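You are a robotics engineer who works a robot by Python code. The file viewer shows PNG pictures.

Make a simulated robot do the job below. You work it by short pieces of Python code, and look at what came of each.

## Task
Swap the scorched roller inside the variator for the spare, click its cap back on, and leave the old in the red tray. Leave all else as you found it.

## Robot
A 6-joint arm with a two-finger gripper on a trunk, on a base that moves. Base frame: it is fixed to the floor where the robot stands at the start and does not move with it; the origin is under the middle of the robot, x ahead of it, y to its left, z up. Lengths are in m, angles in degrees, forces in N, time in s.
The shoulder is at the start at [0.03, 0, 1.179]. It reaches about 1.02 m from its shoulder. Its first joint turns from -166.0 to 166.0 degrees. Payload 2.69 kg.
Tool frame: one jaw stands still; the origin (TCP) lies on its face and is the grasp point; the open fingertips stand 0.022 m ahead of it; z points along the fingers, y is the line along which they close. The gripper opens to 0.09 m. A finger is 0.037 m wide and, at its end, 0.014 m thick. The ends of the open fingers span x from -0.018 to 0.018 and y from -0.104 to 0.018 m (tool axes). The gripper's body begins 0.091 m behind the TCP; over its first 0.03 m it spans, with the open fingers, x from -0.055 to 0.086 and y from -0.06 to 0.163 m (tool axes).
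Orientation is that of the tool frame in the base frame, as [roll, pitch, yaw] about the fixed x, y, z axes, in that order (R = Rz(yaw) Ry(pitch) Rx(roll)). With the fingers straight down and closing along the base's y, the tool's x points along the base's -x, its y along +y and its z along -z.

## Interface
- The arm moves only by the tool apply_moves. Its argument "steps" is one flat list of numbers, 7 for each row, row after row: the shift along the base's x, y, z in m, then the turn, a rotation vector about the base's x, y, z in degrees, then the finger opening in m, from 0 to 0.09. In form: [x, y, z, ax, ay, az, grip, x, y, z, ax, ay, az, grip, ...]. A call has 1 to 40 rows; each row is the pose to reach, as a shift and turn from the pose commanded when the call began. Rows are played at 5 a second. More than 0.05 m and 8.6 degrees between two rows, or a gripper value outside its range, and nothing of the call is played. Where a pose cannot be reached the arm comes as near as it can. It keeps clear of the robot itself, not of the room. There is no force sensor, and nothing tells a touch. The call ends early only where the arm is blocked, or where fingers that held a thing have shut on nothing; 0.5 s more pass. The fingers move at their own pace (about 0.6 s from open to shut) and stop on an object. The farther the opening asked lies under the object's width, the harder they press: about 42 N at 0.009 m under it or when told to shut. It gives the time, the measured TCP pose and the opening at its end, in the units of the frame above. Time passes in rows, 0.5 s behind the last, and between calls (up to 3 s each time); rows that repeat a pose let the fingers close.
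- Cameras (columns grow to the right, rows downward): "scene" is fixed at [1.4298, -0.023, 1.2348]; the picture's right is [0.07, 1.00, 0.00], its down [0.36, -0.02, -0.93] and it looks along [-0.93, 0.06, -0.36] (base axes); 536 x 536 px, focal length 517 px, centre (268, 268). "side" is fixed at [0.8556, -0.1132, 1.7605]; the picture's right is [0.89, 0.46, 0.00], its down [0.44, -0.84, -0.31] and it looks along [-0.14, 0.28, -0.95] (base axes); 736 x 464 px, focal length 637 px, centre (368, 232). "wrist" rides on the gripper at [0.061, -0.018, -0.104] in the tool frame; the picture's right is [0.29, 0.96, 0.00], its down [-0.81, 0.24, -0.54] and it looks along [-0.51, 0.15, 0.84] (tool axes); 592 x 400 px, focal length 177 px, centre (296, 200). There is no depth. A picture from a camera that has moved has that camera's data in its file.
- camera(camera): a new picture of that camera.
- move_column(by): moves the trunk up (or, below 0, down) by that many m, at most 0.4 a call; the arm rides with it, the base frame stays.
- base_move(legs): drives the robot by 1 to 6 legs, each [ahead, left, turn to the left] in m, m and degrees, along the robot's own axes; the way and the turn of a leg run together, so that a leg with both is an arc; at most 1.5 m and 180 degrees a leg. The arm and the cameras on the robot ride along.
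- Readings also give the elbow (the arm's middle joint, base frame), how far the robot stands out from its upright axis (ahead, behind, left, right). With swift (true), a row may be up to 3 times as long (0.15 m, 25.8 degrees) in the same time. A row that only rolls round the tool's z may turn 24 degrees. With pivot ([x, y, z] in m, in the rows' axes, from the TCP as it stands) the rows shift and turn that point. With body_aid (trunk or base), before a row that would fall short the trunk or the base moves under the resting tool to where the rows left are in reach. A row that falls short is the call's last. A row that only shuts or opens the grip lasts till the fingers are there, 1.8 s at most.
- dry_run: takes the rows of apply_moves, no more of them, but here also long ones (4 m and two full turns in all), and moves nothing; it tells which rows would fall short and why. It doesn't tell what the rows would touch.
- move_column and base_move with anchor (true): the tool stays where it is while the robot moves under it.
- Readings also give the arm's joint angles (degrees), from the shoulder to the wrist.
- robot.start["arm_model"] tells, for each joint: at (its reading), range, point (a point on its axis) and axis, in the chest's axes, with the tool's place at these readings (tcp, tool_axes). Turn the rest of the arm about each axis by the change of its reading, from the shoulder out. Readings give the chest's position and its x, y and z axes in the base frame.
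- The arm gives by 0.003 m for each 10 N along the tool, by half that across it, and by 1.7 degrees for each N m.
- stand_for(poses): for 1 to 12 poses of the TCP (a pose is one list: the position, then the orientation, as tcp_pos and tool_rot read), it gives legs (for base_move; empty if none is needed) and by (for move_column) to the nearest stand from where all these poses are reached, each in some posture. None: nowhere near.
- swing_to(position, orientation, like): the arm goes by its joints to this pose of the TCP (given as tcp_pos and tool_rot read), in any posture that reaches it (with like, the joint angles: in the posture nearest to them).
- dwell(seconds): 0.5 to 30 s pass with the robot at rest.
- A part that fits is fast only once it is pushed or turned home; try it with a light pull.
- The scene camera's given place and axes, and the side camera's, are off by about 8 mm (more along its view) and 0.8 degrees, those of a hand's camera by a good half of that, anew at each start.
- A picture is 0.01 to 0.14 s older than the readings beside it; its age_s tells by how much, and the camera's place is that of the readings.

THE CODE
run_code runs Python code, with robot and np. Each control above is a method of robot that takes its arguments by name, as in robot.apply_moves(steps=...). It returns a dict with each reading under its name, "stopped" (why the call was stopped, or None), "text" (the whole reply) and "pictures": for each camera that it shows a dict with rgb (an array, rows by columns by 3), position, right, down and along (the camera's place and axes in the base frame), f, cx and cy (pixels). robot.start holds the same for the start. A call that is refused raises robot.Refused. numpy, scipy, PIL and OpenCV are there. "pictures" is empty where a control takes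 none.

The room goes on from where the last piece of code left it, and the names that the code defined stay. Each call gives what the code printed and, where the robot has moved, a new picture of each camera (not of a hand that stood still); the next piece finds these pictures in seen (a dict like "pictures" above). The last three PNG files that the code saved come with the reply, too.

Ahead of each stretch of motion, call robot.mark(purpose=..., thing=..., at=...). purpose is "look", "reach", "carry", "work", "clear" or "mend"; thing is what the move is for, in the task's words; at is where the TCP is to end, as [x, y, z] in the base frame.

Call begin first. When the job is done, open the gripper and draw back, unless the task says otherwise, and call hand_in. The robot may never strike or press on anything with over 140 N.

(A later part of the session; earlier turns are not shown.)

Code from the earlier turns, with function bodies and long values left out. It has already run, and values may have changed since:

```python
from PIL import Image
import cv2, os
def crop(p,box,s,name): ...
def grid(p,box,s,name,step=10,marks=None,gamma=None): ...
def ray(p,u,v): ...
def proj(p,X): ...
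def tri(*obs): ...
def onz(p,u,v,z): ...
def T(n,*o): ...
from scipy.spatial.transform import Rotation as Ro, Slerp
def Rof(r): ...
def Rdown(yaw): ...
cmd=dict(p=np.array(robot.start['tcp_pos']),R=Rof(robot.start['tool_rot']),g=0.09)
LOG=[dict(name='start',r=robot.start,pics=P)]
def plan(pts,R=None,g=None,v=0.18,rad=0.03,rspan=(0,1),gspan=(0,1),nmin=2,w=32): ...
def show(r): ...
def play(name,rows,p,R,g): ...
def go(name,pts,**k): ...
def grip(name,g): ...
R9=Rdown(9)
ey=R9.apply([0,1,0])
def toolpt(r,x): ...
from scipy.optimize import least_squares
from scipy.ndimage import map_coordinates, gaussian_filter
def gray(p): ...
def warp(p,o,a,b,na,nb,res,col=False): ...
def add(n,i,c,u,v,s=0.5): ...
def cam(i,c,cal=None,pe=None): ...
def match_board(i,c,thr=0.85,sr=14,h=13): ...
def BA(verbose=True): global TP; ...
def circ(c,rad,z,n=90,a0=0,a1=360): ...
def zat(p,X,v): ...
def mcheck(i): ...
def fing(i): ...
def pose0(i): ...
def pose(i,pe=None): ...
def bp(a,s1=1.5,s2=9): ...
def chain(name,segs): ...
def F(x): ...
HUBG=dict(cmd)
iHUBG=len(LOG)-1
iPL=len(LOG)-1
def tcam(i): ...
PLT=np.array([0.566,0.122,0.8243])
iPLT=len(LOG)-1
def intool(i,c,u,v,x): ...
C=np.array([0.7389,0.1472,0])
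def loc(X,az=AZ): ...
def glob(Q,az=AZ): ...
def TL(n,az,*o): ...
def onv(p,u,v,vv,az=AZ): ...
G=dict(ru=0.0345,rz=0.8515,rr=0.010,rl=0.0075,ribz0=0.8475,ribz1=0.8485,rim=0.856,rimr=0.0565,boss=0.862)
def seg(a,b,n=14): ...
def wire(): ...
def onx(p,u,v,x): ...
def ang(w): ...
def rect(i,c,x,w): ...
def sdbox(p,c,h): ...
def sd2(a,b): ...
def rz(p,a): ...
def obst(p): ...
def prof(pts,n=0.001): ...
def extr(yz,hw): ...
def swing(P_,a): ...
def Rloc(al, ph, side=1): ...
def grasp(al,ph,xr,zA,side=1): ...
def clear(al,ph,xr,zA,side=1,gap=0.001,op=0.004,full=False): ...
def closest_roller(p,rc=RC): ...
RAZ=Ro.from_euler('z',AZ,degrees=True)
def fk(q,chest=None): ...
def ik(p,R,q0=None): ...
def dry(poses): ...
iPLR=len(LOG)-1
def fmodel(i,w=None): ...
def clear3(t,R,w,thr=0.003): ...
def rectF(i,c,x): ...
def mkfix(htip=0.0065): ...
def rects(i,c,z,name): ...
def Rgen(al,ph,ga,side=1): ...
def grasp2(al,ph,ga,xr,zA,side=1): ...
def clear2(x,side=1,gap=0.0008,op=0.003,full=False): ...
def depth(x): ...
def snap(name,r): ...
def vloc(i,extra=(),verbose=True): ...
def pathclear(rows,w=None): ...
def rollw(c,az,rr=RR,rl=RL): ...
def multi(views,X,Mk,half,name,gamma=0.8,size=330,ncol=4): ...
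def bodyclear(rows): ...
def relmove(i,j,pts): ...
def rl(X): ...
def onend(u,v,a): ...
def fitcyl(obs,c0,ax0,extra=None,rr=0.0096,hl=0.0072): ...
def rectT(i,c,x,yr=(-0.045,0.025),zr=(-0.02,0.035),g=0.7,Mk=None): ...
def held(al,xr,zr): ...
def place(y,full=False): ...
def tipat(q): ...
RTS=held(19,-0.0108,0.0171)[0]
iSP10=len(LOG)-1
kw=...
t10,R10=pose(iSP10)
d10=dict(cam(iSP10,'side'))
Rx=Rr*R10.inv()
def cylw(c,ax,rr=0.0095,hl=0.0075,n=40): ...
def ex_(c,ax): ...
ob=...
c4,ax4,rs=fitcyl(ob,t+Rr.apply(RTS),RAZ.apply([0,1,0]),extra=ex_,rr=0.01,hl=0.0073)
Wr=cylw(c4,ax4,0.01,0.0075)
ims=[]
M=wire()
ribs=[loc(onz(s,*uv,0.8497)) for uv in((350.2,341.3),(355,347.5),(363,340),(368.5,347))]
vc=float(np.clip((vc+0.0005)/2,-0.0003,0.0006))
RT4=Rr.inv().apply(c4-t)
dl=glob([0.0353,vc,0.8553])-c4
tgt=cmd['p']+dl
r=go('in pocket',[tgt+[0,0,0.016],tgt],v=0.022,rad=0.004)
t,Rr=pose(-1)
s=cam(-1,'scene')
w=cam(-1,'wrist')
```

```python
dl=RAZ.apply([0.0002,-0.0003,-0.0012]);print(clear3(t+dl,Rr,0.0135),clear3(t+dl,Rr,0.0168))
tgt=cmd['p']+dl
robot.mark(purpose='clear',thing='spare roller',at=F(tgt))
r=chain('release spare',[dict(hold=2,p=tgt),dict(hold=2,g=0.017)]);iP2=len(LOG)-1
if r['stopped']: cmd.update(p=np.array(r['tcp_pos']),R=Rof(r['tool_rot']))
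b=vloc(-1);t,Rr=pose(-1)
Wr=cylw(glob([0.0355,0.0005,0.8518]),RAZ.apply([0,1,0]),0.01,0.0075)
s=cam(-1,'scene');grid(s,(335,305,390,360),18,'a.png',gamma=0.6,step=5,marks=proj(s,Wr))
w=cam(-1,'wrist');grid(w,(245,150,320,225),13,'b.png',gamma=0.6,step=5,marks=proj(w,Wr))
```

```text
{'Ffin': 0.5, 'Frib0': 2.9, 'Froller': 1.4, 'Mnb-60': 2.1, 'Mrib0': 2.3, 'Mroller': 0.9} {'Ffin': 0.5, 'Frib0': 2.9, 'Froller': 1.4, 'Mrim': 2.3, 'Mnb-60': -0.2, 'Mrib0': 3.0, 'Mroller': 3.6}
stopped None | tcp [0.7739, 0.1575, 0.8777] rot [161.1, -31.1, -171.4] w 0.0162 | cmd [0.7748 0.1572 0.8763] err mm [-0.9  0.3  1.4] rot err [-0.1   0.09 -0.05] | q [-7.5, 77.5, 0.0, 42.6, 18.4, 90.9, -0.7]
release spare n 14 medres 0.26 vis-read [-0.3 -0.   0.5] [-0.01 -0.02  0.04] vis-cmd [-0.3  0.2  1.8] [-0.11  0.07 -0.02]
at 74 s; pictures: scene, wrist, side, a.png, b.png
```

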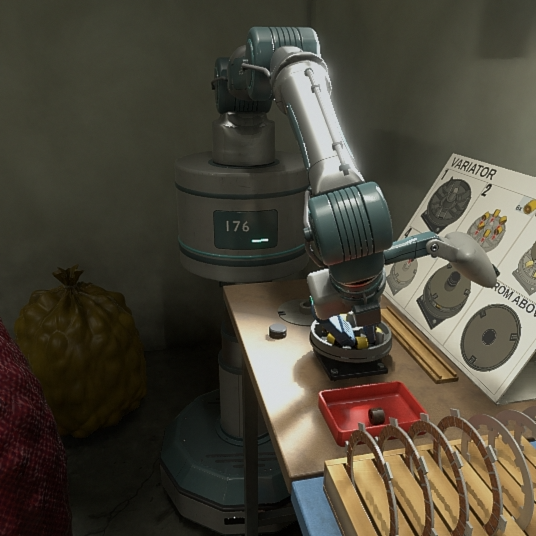

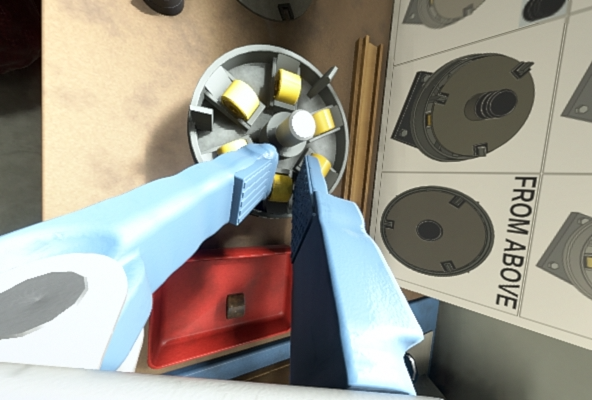

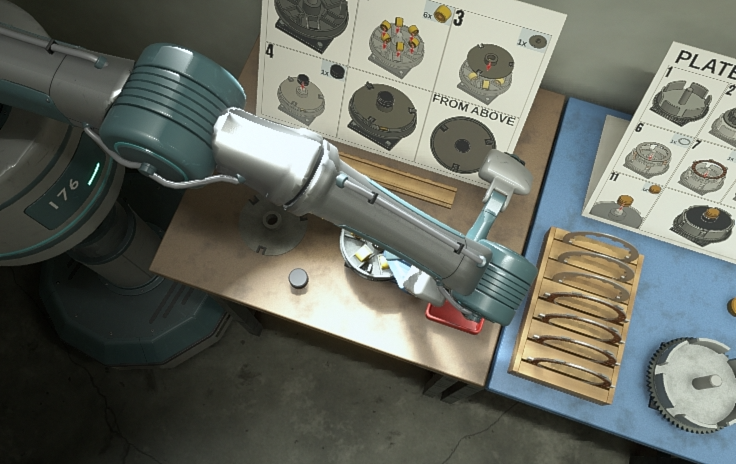

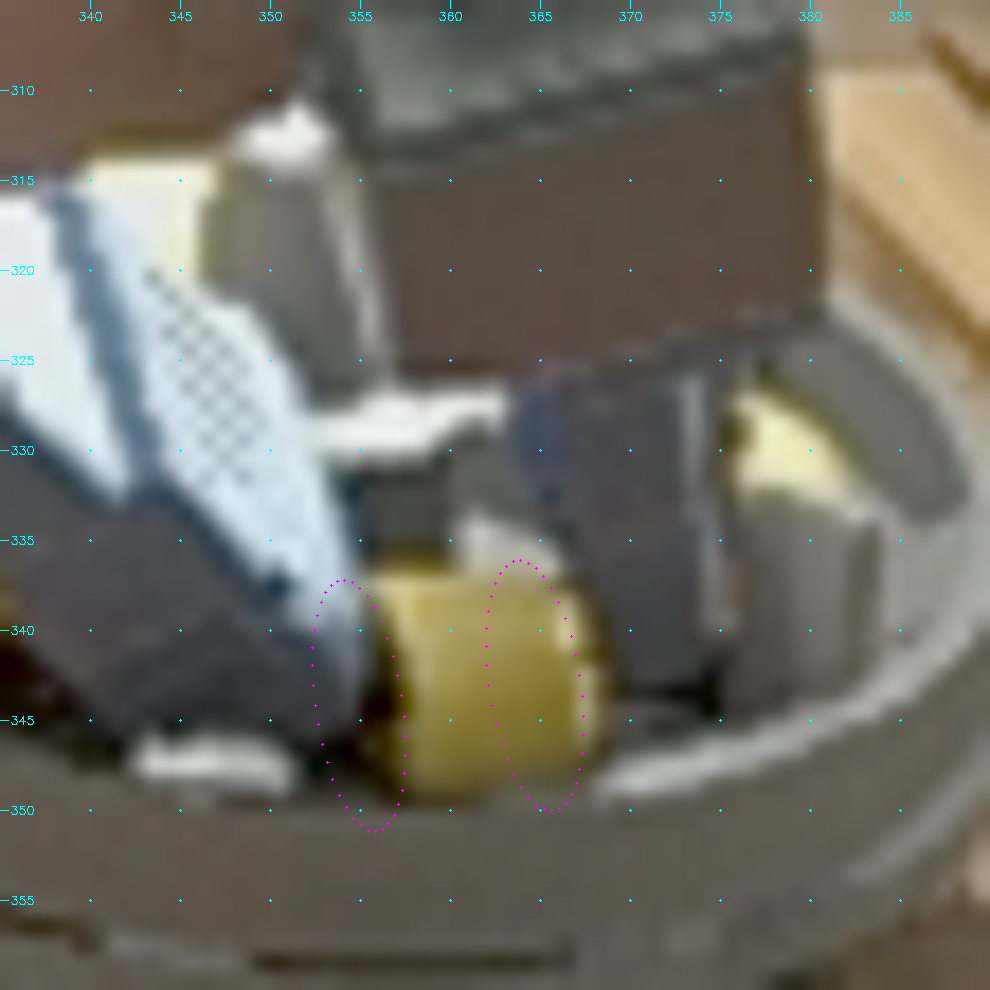

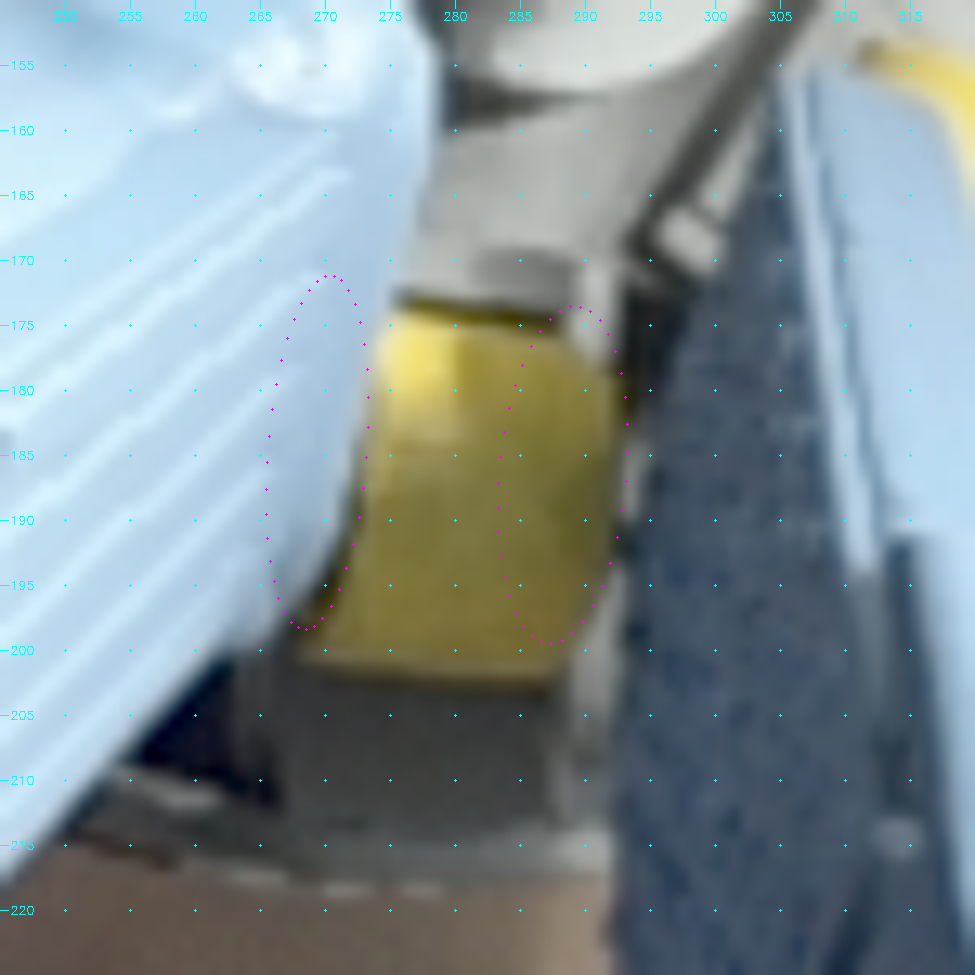

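```python
d=cam(iSP10,'side')
tP,RPl=pose(iPLT);hubT=onz(tcam(iPLT),276.3,175.3,0.0093);hubW=tP+RPl.apply(hubT)
tR,RRl=pose(iPLR);hubW2=onz(cam(iPLR,'wrist'),273.4,172.3,hubW[2]);print(hubT,hubW,hubW2,onz(d,272.2,220.7,hubW[2]))
print([clear3(t+[0,0,k],Rr,0.0162) for k in(0.003,0.008)])
up=cmd['p']+RAZ.apply([0.0003,-0.0006,0.024])
robot.mark(purpose='clear',thing='spare roller',at=F(up))
r=go('out of pocket',[up],v=0.04);iP3=len(LOG)-1;vloc(-1)
tgt=PLT+ey*0.003+[0.0005,0.0003,0.003]
kw=dict(pts=[[up[0],up[1],0.95],[tgt[0],tgt[1],0.95],tgt],R=R9,g=0.043,rspan=(0.08,0.7),gspan=(0.15,0.6),v=0.15,rad=[0.03,0.06])
rows,*_=plan(**kw);bcz=bodyclear(rows);dr=robot.dry_run(steps=F(rows.ravel()))['text'];print(len(rows),bcz,dr,ik(tgt,R9))
w=cam(-1,'wrist');grid(w,(190,60,350,220),7,'b.png',gamma=0.8,marks=proj(w,Wr))
s=cam(-1,'scene');grid(s,(305,300,400,365),12,'a.png',gamma=0.6,step=5,marks=proj(s,Wr))
```

```text
[ 0.0007 -0.0154  0.0093] [0.5672 0.1069 0.8165] [0.5654 0.1062 0.8165] [0.5691 0.1052 0.8165]
[{'Ffin': 0.4, 'Froller': 2.4, 'Mroller': 3.1}, {'Ffin': 1.1, 'Froller': 4.0, 'Mroller': 4.6}]
stopped None | tcp [0.7741, 0.1577, 0.9004] rot [161.0, -31.0, -171.4] w 0.0167 | cmd [0.7752 0.1567 0.9003] err mm [-1.1  1.   0.1] rot err [-0.  -0.  -0.1] | q [-7.5, 74.8, 0.0, 44.7, 18.4, 91.5, -0.5]
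out of pocket n 17 medres 0.18 vis-read [-0.3 -0.2  0.2] [ 0.04 -0.03  0.02] vis-cmd [-1.   0.1  0.8] [-0.02 -0.03 -0.04]
18 [(0.112, 0.003), (0.117, 0.012), (0.124, 0.026), (0.13, 0.04), (0.131, 0.04), (0.128, 0.039), (0.124, 0.047), (0.12, 0.053), (0.115, 0.06), (0.109, 0.076), (0.099, 0.089), (0.086, 0.095), (0.074, 0.096), (0.063, 0.096), (0.054, 0.096), (0.047, 0.096), (0.042, 0.096), (0.041, 0.096)] every row is in reach (array([-16.6,  46.9,   0. , 122.9,   0.6,  10.1,   7. ]), np.float64(0.0))
at 76 s; pictures: scene, wrist, side, b.png, a.png
```

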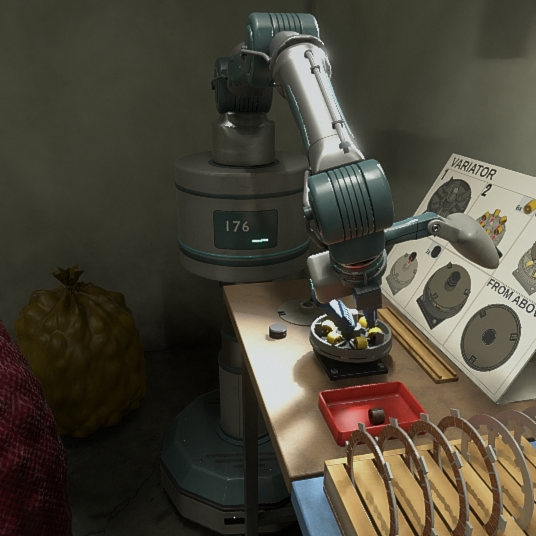

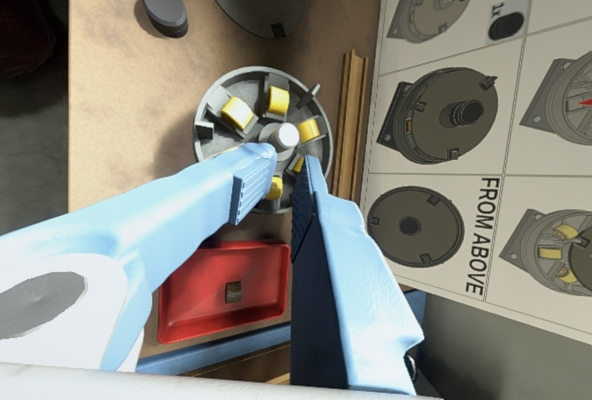

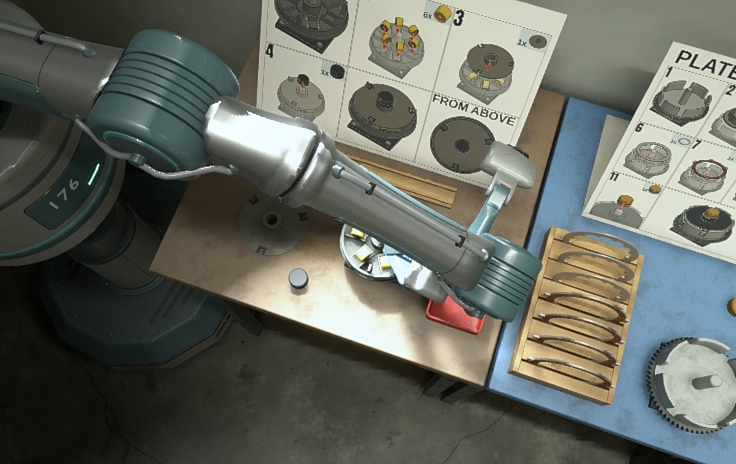

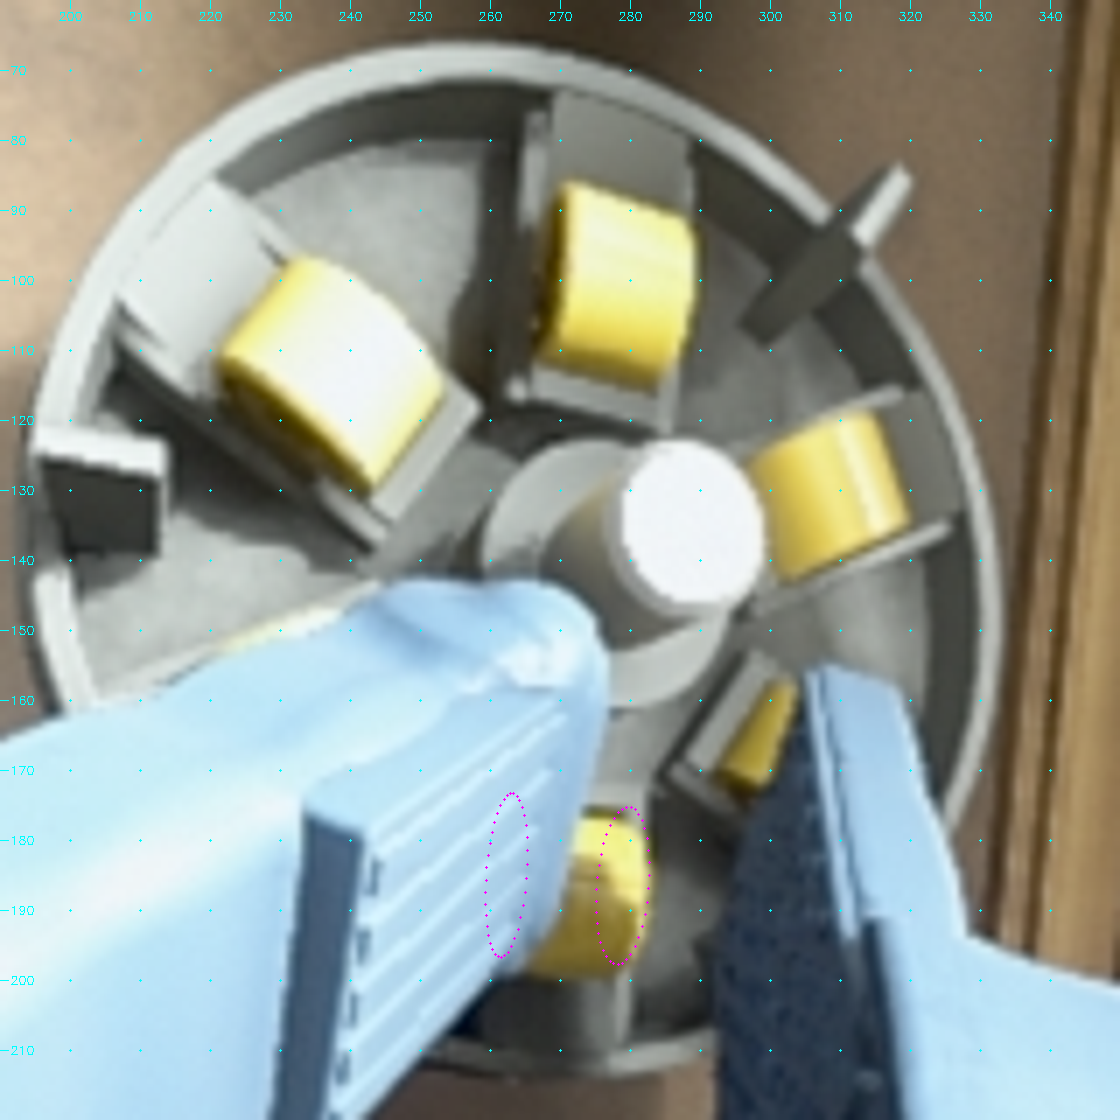

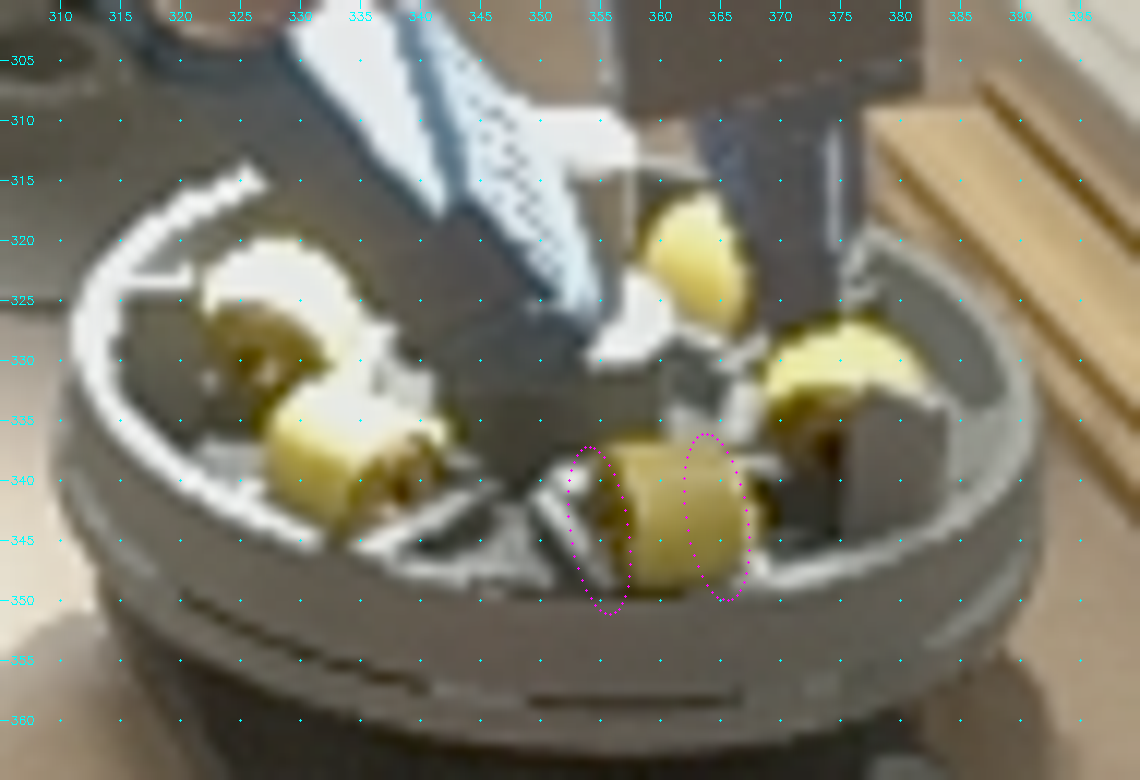

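```python
robot.mark(purpose='reach',thing='ramp plate of the variator',at=F(tgt))
r=chain('at plate',[kw]);iQ0=len(LOG)-1;b=vloc(-1)
ims=[]
for i in(iSP10,iQ0):
    grid(cam(i,'side'),(335,195,425,285),8,'/tmp/t.bmp',gamma=1.3);ims.append(np.array(Image.open('/tmp/t.bmp')))
Image.fromarray(np.hstack(ims)).save('a.png')
ims=[]
for i in(iPLT,iQ0):
    grid(cam(i,'scene'),(308,300,398,360),9,'/tmp/t.bmp',gamma=1.2);ims.append(np.array(Image.open('/tmp/t.bmp')))
Image.fromarray(np.hstack(ims)).save('c.png')
w=cam(-1,'wrist');grid(w,(180,65,360,245),6,'b.png',gamma=0.6)
```

```text
stopped None | tcp [0.5642, 0.1265, 0.8277] rot [179.9, -0.1, -170.8] w 0.0424 | cmd [0.566  0.1253 0.8273] err mm [-1.8  1.2  0.4] rot err [0.08 0.11 0.2 ] | q [-17.0, 46.6, 0.0, 123.3, 0.4, 10.0, 7.4]
at plate n 3 medres 0.21 vis-read [ 0.  -0.5  0.4] [ 0.    0.06 -0.05] vis-cmd [-1.   0.3  0.4] [0.05 0.14 0.1 ]
at 80 s; pictures: scene, wrist, side, a.png, c.png, b.png
```

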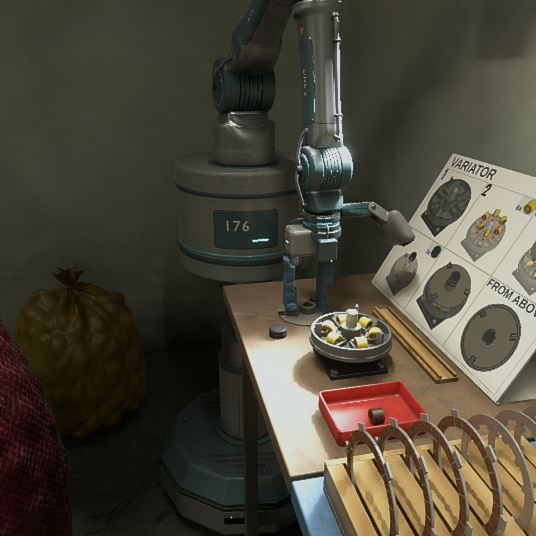

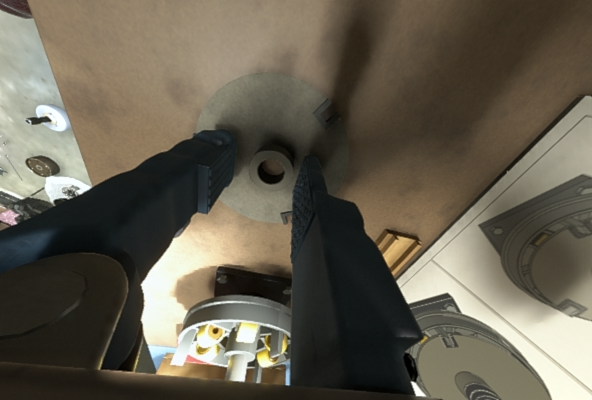

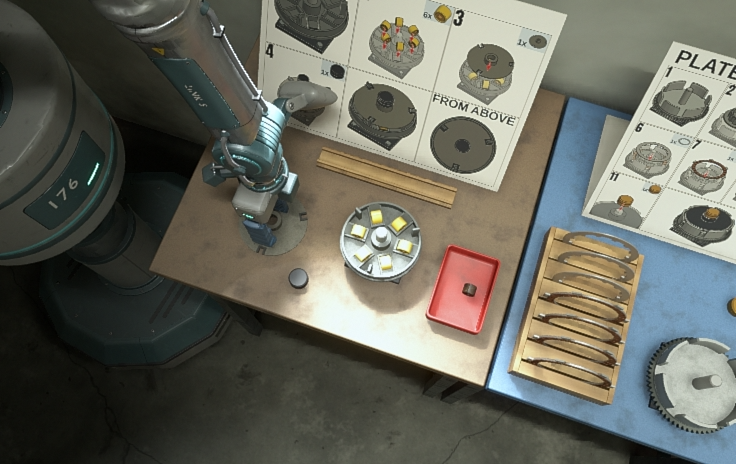

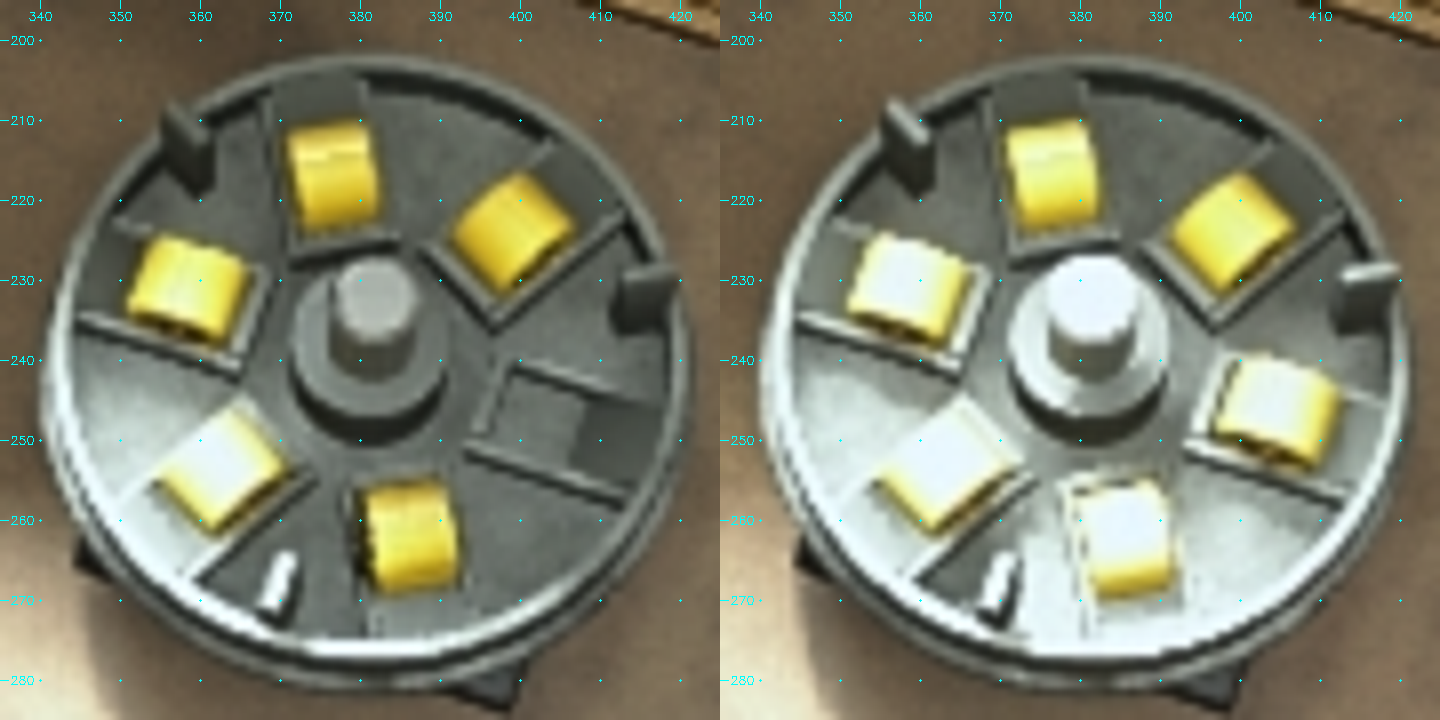

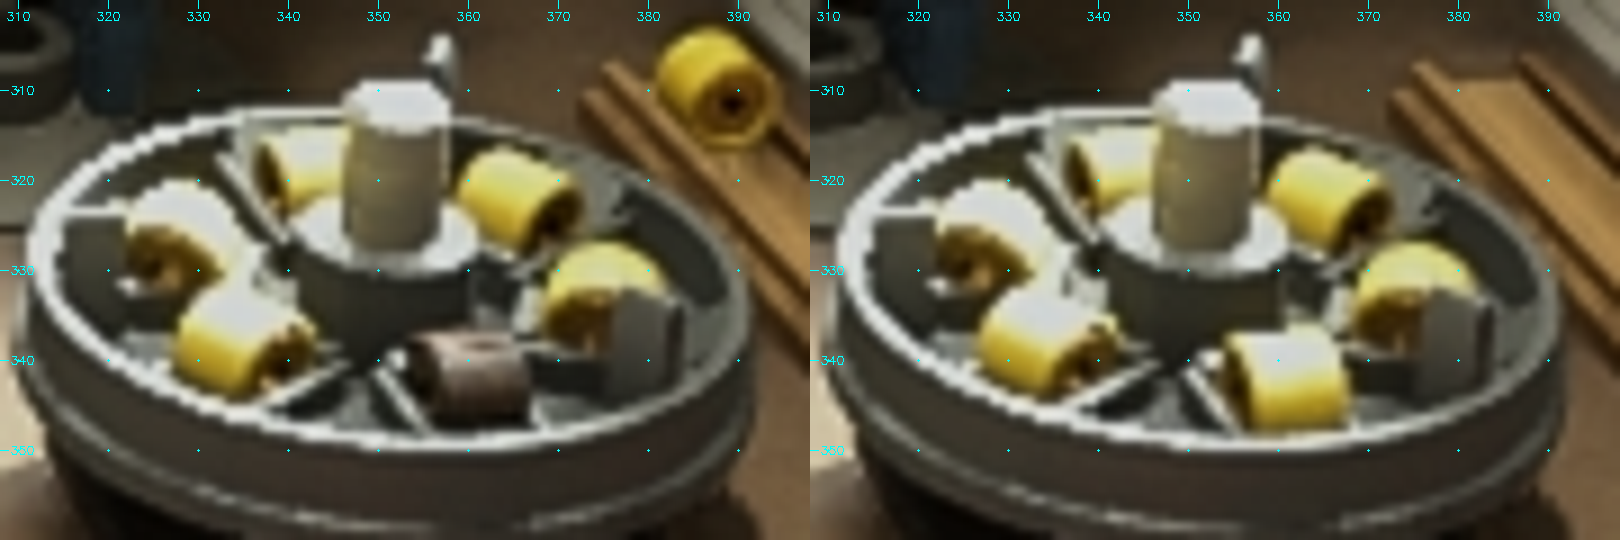

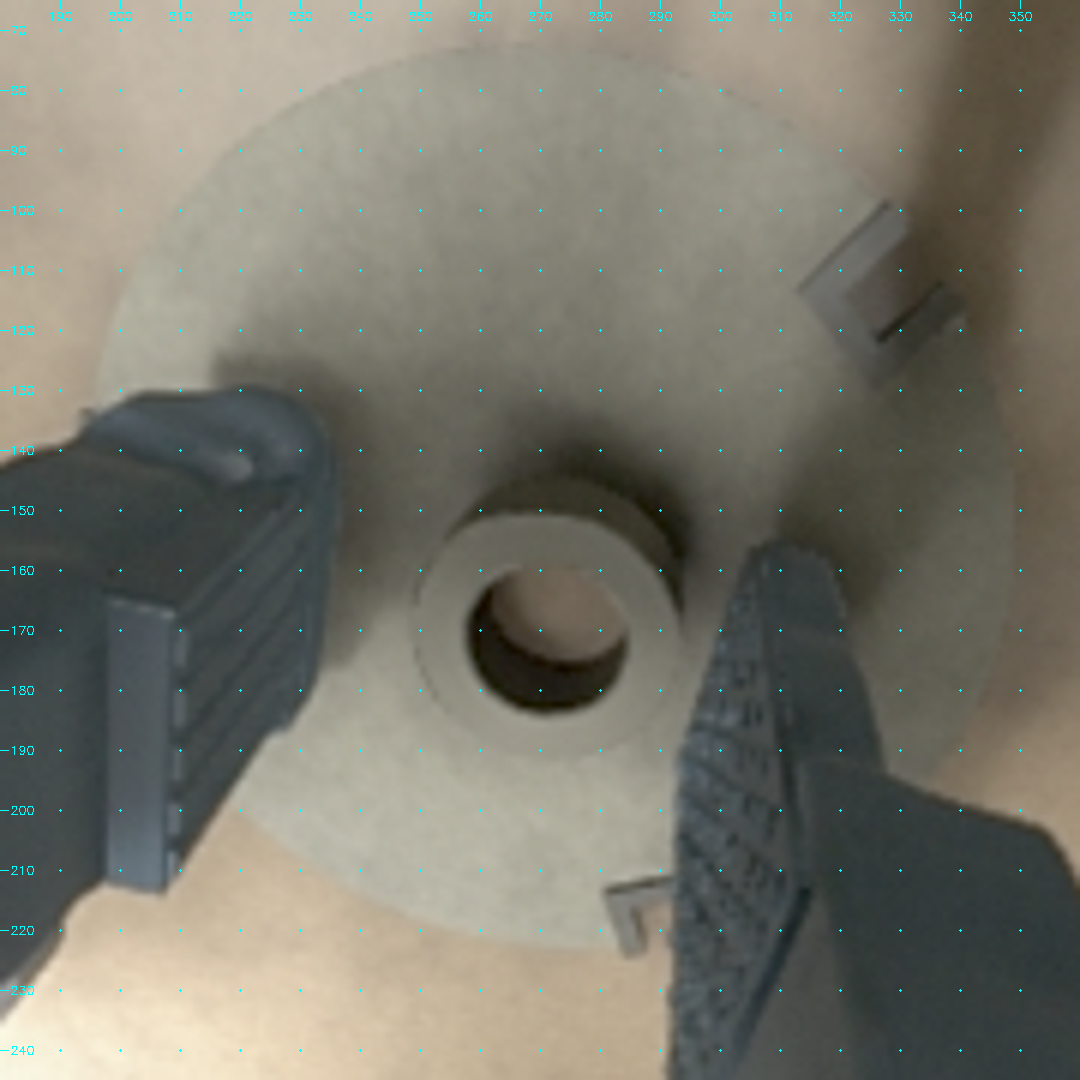

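```python
tc=tcam(iPLT)
def platefit(j,i=None,x0=(0,0,0),tilt=False,verbose=True):
    """rigid shift of the plate in the tool frame between picture i (reference) and j, by edge alignment"""
    i=iPLT if i is None else i
    def edge(k):
        a=np.log(np.asarray(LOG[k]['pics']['wrist']['rgb']).astype(float)+12)
        g=np.sqrt(sum(gaussian_filter(a[...,c],0.9,order=o)**2 for c in range(3) for o in((0,1),(1,0))));return np.sqrt(g)
    A,B=edge(i),edge(j);o=[]
    boxes=[((261,160,292,191),0.0093),((316,99,349,135),0.0205),((281,213,291,230),0.0205),((235,70,310,86),0.0215),((196,105,215,133),0.0215),((346,135,359,185),0.0215),((240,215,280,230),0.0215)]
    for bx,z in boxes:
        U,V=np.meshgrid(np.arange(bx[0],bx[2])+0.5,np.arange(bx[1],bx[3])+0.5);a=A[bx[1]:bx[3],bx[0]:bx[2]].ravel()
        o.append((np.array([onz(tc,u,v,z) for u,v in zip(U.ravel(),V.ravel())]),(a-a.mean())/a.std()))
    def f(x):
        Rr=Ro.from_rotvec([x[4]*tilt,x[5]*tilt,x[3]]);out=[]
        for X,a in o:
            uv=proj(tc,Rr.apply(X-hubT)+hubT+x[:3])-0.5;b=map_coordinates(B,[uv[:,1],uv[:,0]],order=3,prefilter=False);out.append(((b-b.mean())/b.std()-a))
        return np.concatenate(out+[x[4:]*50])
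    s=least_squares(f,np.r_[x0,0,0,0],x_scale=[1e-3]*3+[0.02]*3)
    if verbose: print('plate shift mm',np.round(s.x[:3]*1000,2),'yaw,tx,ty',np.round(np.degrees(s.x[3:]),2),'rms',round(np.sqrt(np.mean(s.fun**2)),2))
    return s.x
x=platefit(iQ0,x0=(0.0005,-0.004,0.002));platefit(iPL);platefit(iHUBG)
dl=R9.apply(x[:3])+ey*0.0003;dl[2]=-0.0019;print(dl)
tgt=cmd['p']+dl
if np.linalg.norm(dl)<0.007:
    robot.mark(purpose='reach',thing='ramp plate of the variator',at=F(tgt))
    r=chain('grip plate',[dict(hold=1,p=tgt,g=0.037),dict(hold=1,g=0.033),dict(hold=2,g=0.018)]);iQ1=len(LOG)-1;b=vloc(-1)
    platefit(iQ1,tilt=True)
    w=cam(-1,'wrist');grid(w,(180,65,360,245),6,'b.png',gamma=0.6)
```

```text
plate shift mm [ 0.36 -3.89  3.02] yaw,tx,ty [0.24 0.   0.  ] rms 0.69
plate shift mm [ 0.12  0.06 -0.39] yaw,tx,ty [-0.12  0.    0.  ] rms 0.93
plate shift mm [ 0.   -0.05 -0.29] yaw,tx,ty [-0.14  0.    0.  ] rms 1.01
[ 0.0002 -0.0036 -0.0019]
stopped None | tcp [0.5657, 0.1217, 0.826] rot [179.8, 0.2, -170.8] w 0.0292 | cmd [0.5662 0.1217 0.8254] err mm [-0.5  0.   0.6] rot err [ 0.23 -0.17  0.2 ] | q [-16.4, 46.7, 0.0, 123.6, 0.7, 9.3, 6.6]
grip plate n 3 medres 0.19 vis-read [-0.1  0.1  1. ] [ 0.01  0.05 -0.03] vis-cmd [-0.7  0.2  1.2] [ 0.14 -0.1   0.09]
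plate shift mm [0.33 0.01 1.58] yaw,tx,ty [-0.02 -0.18  0.24] rms 0.38
at 81 s; pictures: scene, wrist, side, b.png
```

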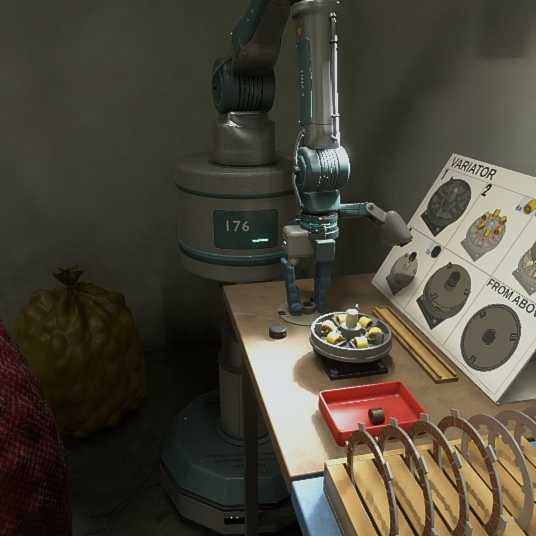

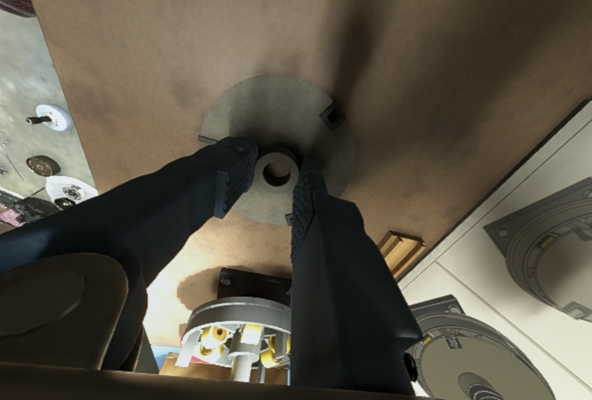

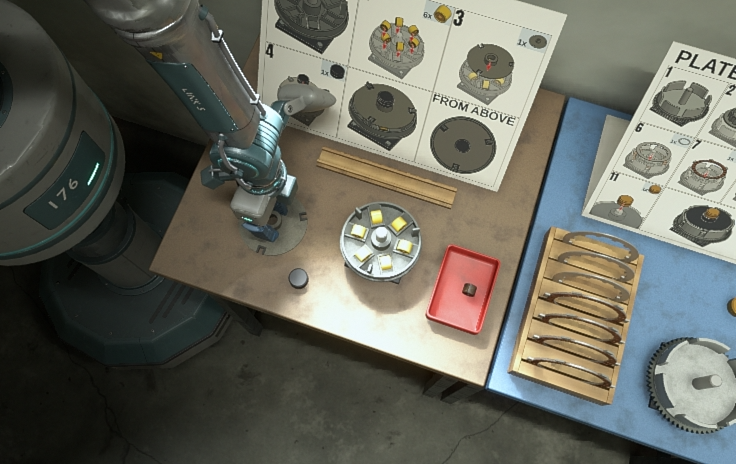

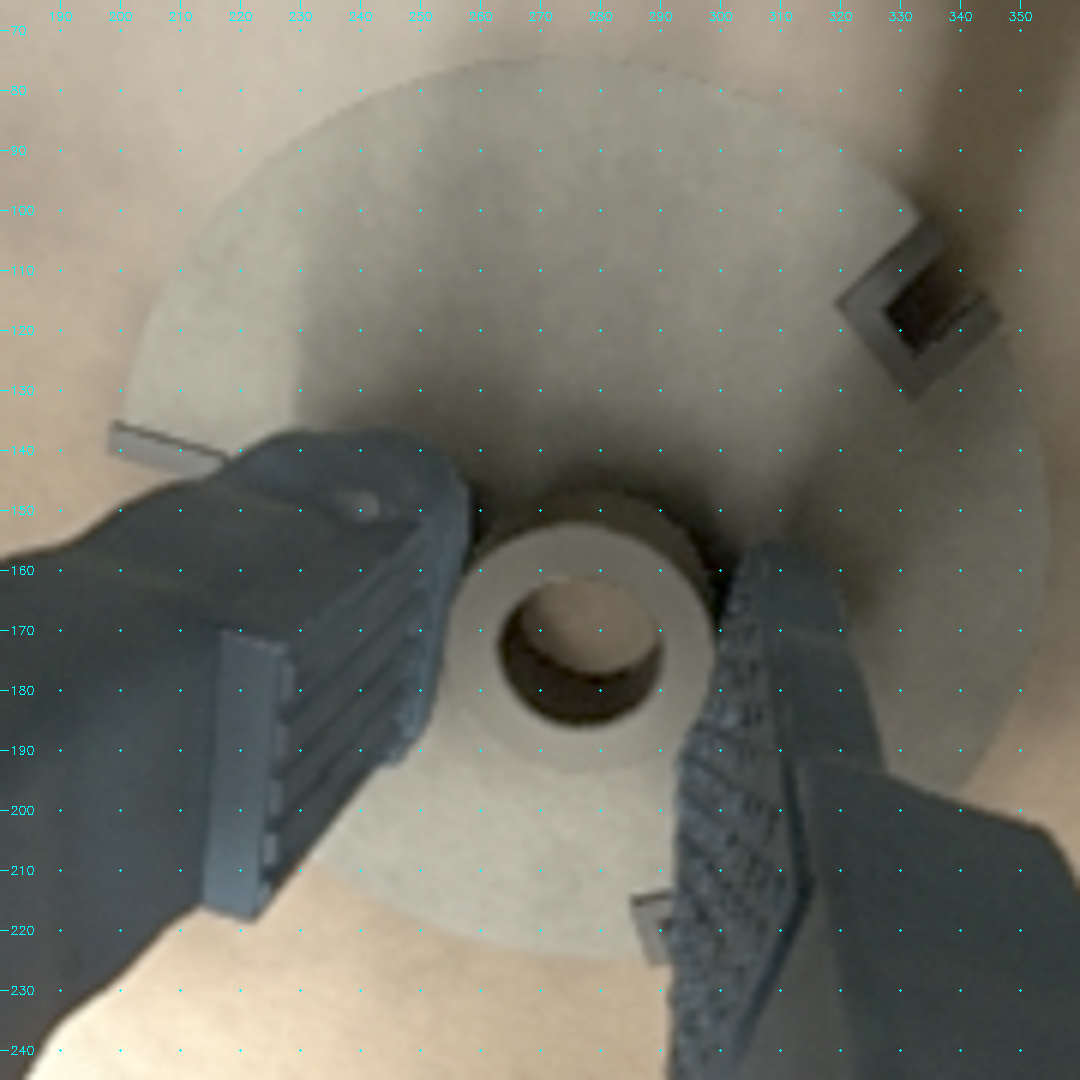

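```python
tH,RH=pose(iHUBG);print(tH,tH+RH.apply(hubT),C)
tgt=HUBG['p']+[0.0015,0.0006,0];tgt[2]=0.918
robot.mark(purpose='carry',thing='ramp plate of the variator',at=F(tgt))
r=go('plate above',[[cmd['p'][0],cmd['p'][1],0.937],[tgt[0],tgt[1],0.937],tgt],v=0.11,rad=[0.045,0.014]);iQ2=len(LOG)-1
if r['stopped']: cmd.update(p=np.array(r['tcp_pos']),R=Rof(r['tool_rot']))
b=vloc(-1);x=platefit(iQ2,iPL,x0=(0.0002,0,0.0018),tilt=True)
t,Rr=pose(-1);print('hub',t+Rr.apply(hubT+x[:3]),'rot vs first',(Rr*Ro.from_rotvec([x[4],x[5],x[3]])*RH.inv()).as_rotvec(degrees=True))
s=cam(-1,'scene');grid(s,(300,265,410,365),10,'a.png',gamma=0.7)
w=cam(-1,'wrist');grid(w,(180,65,360,245),6,'b.png')
```

```text
[0.7374 0.1627 0.8872] [0.7391 0.1474 0.8779] [0.7389 0.1472 0.    ]
stopped None | tcp [0.7372, 0.1629, 0.9184] rot [-179.9, 0.0, -170.9] w 0.0292 | cmd [0.7382 0.1623 0.918 ] err mm [-1.   0.6  0.4] rot err [-0.1  -0.02  0.1 ] | q [-15.6, 48.2, 0.0, 91.6, -0.1, 39.9, 6.6]
plate above n 11 medres 0.21 vis-read [ 0.4 -0.2 -0.1] [-0.01  0.01 -0.03] vis-cmd [-0.7  0.3  0.1] [-0.09  0.01  0.11]
plate shift mm [ 0.41 -0.03  1.93] yaw,tx,ty [ 0.11 -0.29  0.13] rms 0.56
hub [0.7389 0.1471 0.9069] rot vs first [ 0.2356  0.1076 -0.0895]
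at 86 s; pictures: scene, wrist, side, a.png, b.png
```

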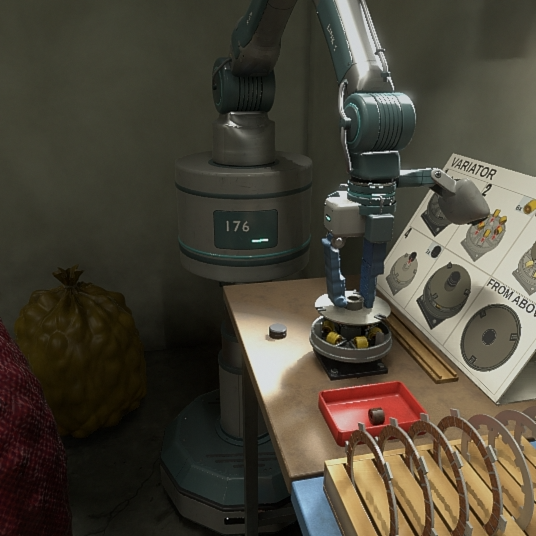

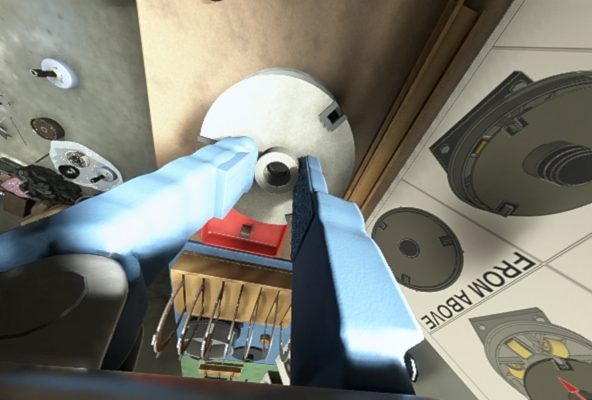

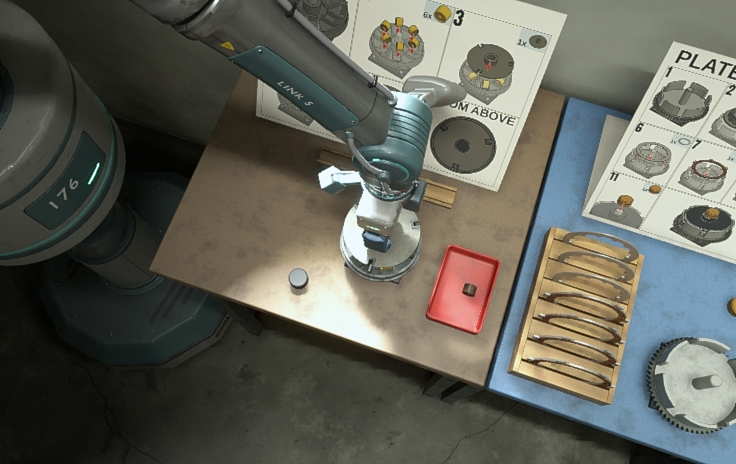

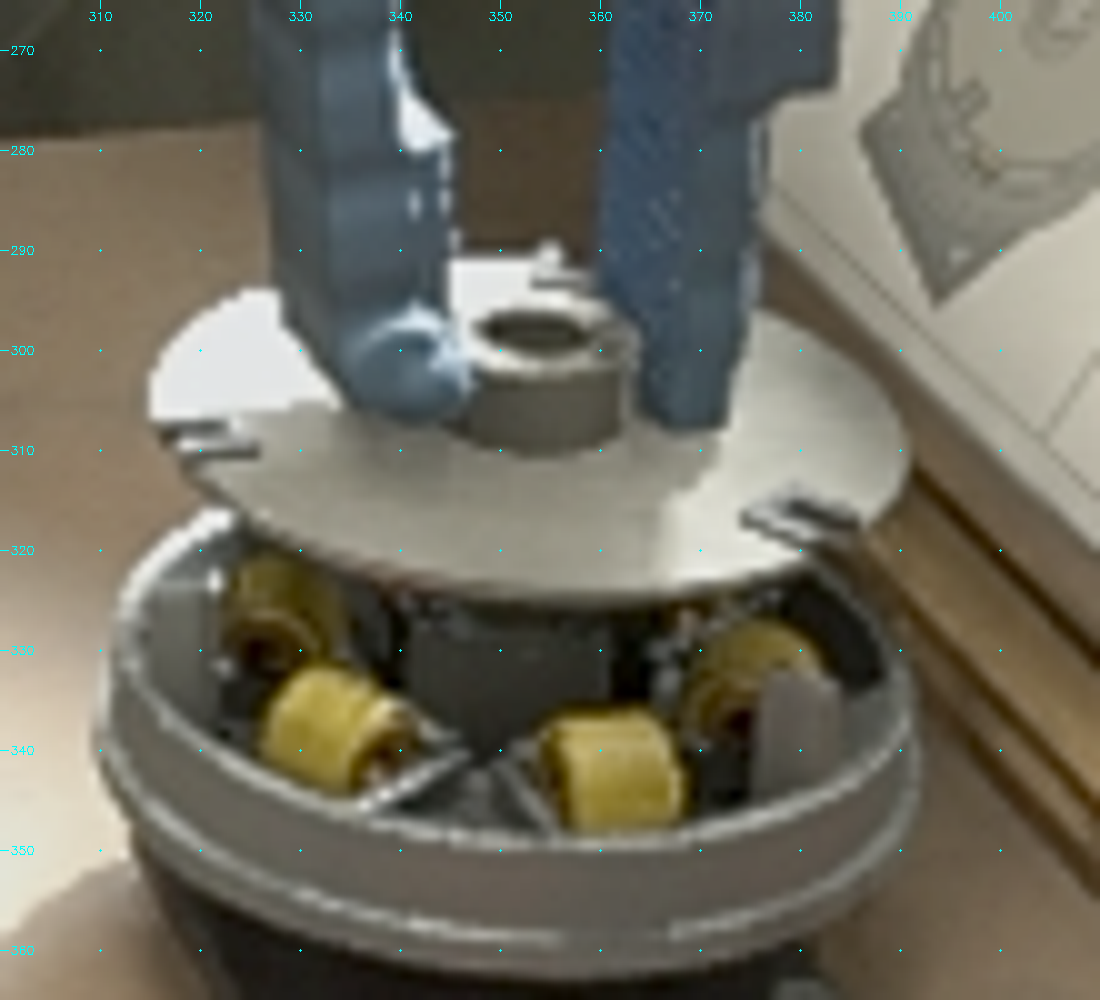

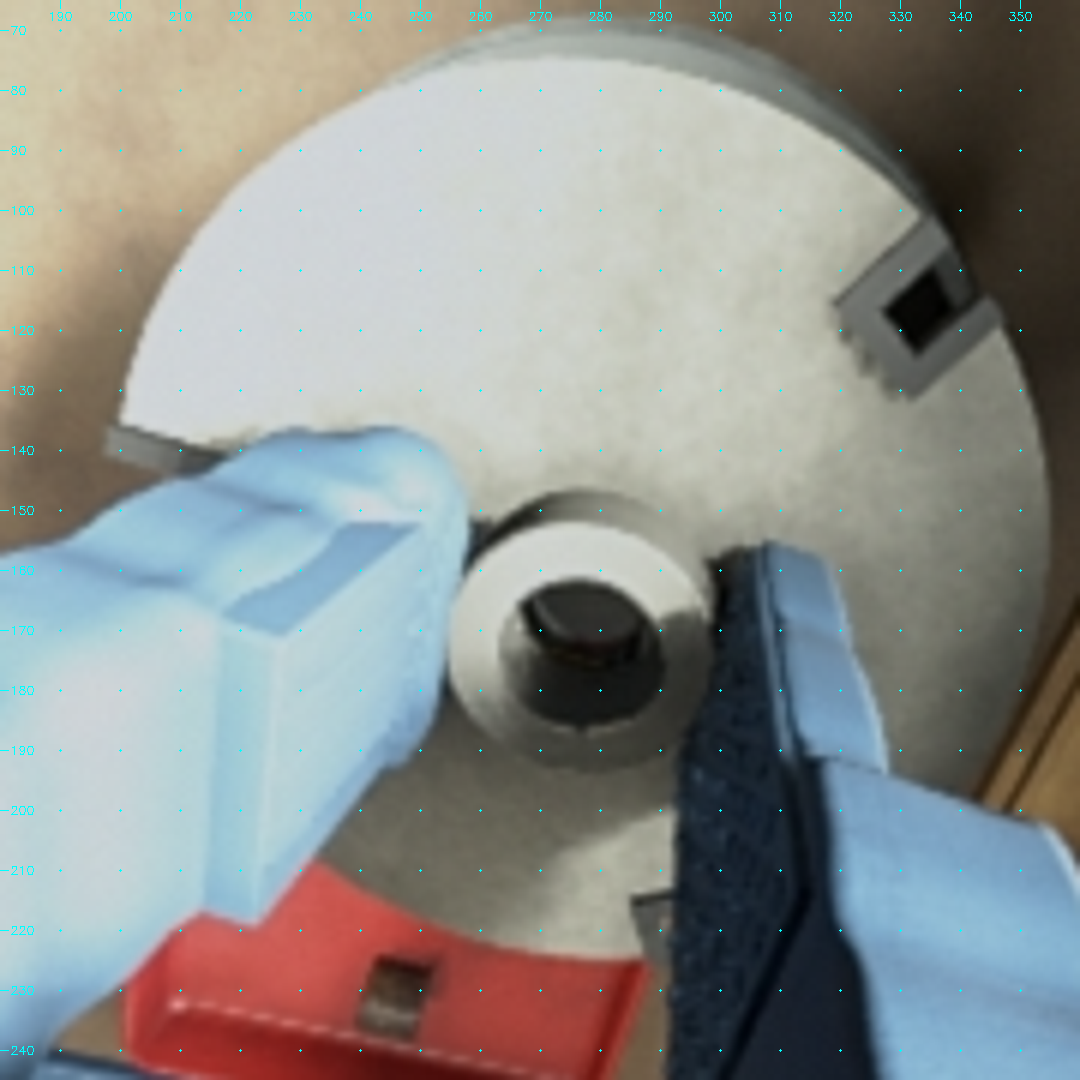

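```python
p0=cmd['p']+[0.0002,0.0002,0];fin=p0+[0,0,-0.0298]
robot.mark(purpose='carry',thing='ramp plate of the variator',at=F(fin))
r=go('plate on shaft',[p0+[0,0,-0.013]],v=0.025)
e=pose(-1)[0]-cmd['p'];print(e)
if not r['stopped'] and e[2]<0.0025:
    r=go('plate home',[fin],v=0.022)
if r['stopped']: cmd.update(p=np.array(r['tcp_pos']),R=Rof(r['tool_rot']))
iQ3=len(LOG)-1
b=vloc(-1);x=platefit(iQ3,iHUBG,x0=(0.0002,0,0.0018),tilt=True)
t,Rr=pose(-1);print('hub',t+Rr.apply(hubT+x[:3]),'rot vs first',(Rr*Ro.from_rotvec([x[4],x[5],x[3]])*RH.inv()).as_rotvec(degrees=True))
s=cam(-1,'scene');grid(s,(300,265,410,365),10,'a.png',gamma=0.8)
w=cam(-1,'wrist');grid(w,(180,65,360,245),6,'b.png')
```

```text
stopped None | tcp [0.7378, 0.1621, 0.9051] rot [-179.9, 0.0, -170.9] w 0.0292 | cmd [0.7384 0.1625 0.905 ] err mm [-0.6 -0.4  0.1] rot err [-0.1  -0.02  0.1 ] | q [-15.6, 49.6, 0.0, 91.5, -0.1, 38.7, 6.5]
[-0.0008 -0.0003  0.    ]
stopped None | tcp [0.7372, 0.1641, 0.8892] rot [-179.9, 0.1, -170.9] w 0.0292 | cmd [0.7384 0.1625 0.8882] err mm [-1.2  1.6  1. ] rot err [-0.08 -0.11  0.1 ] | q [-15.7, 51.2, 0.0, 91.2, -0.1, 37.3, 6.6]
plate home n 8 medres 0.33 vis-read [-0.4 -0.7  0.1] [ 0.    0.05 -0.02] vis-cmd [-1.3  0.2  0.6] [-0.05 -0.08  0.08]
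plate shift mm [ 0.33 -0.09  1.7 ] yaw,tx,ty [ 0.03 -0.12  0.06] rms 0.29
hub [0.7385 0.1472 0.8778] rot vs first [ 0.1149 -0.0729 -0.0428]
at 88 s; pictures: scene, wrist, side, a.png, b.png
```

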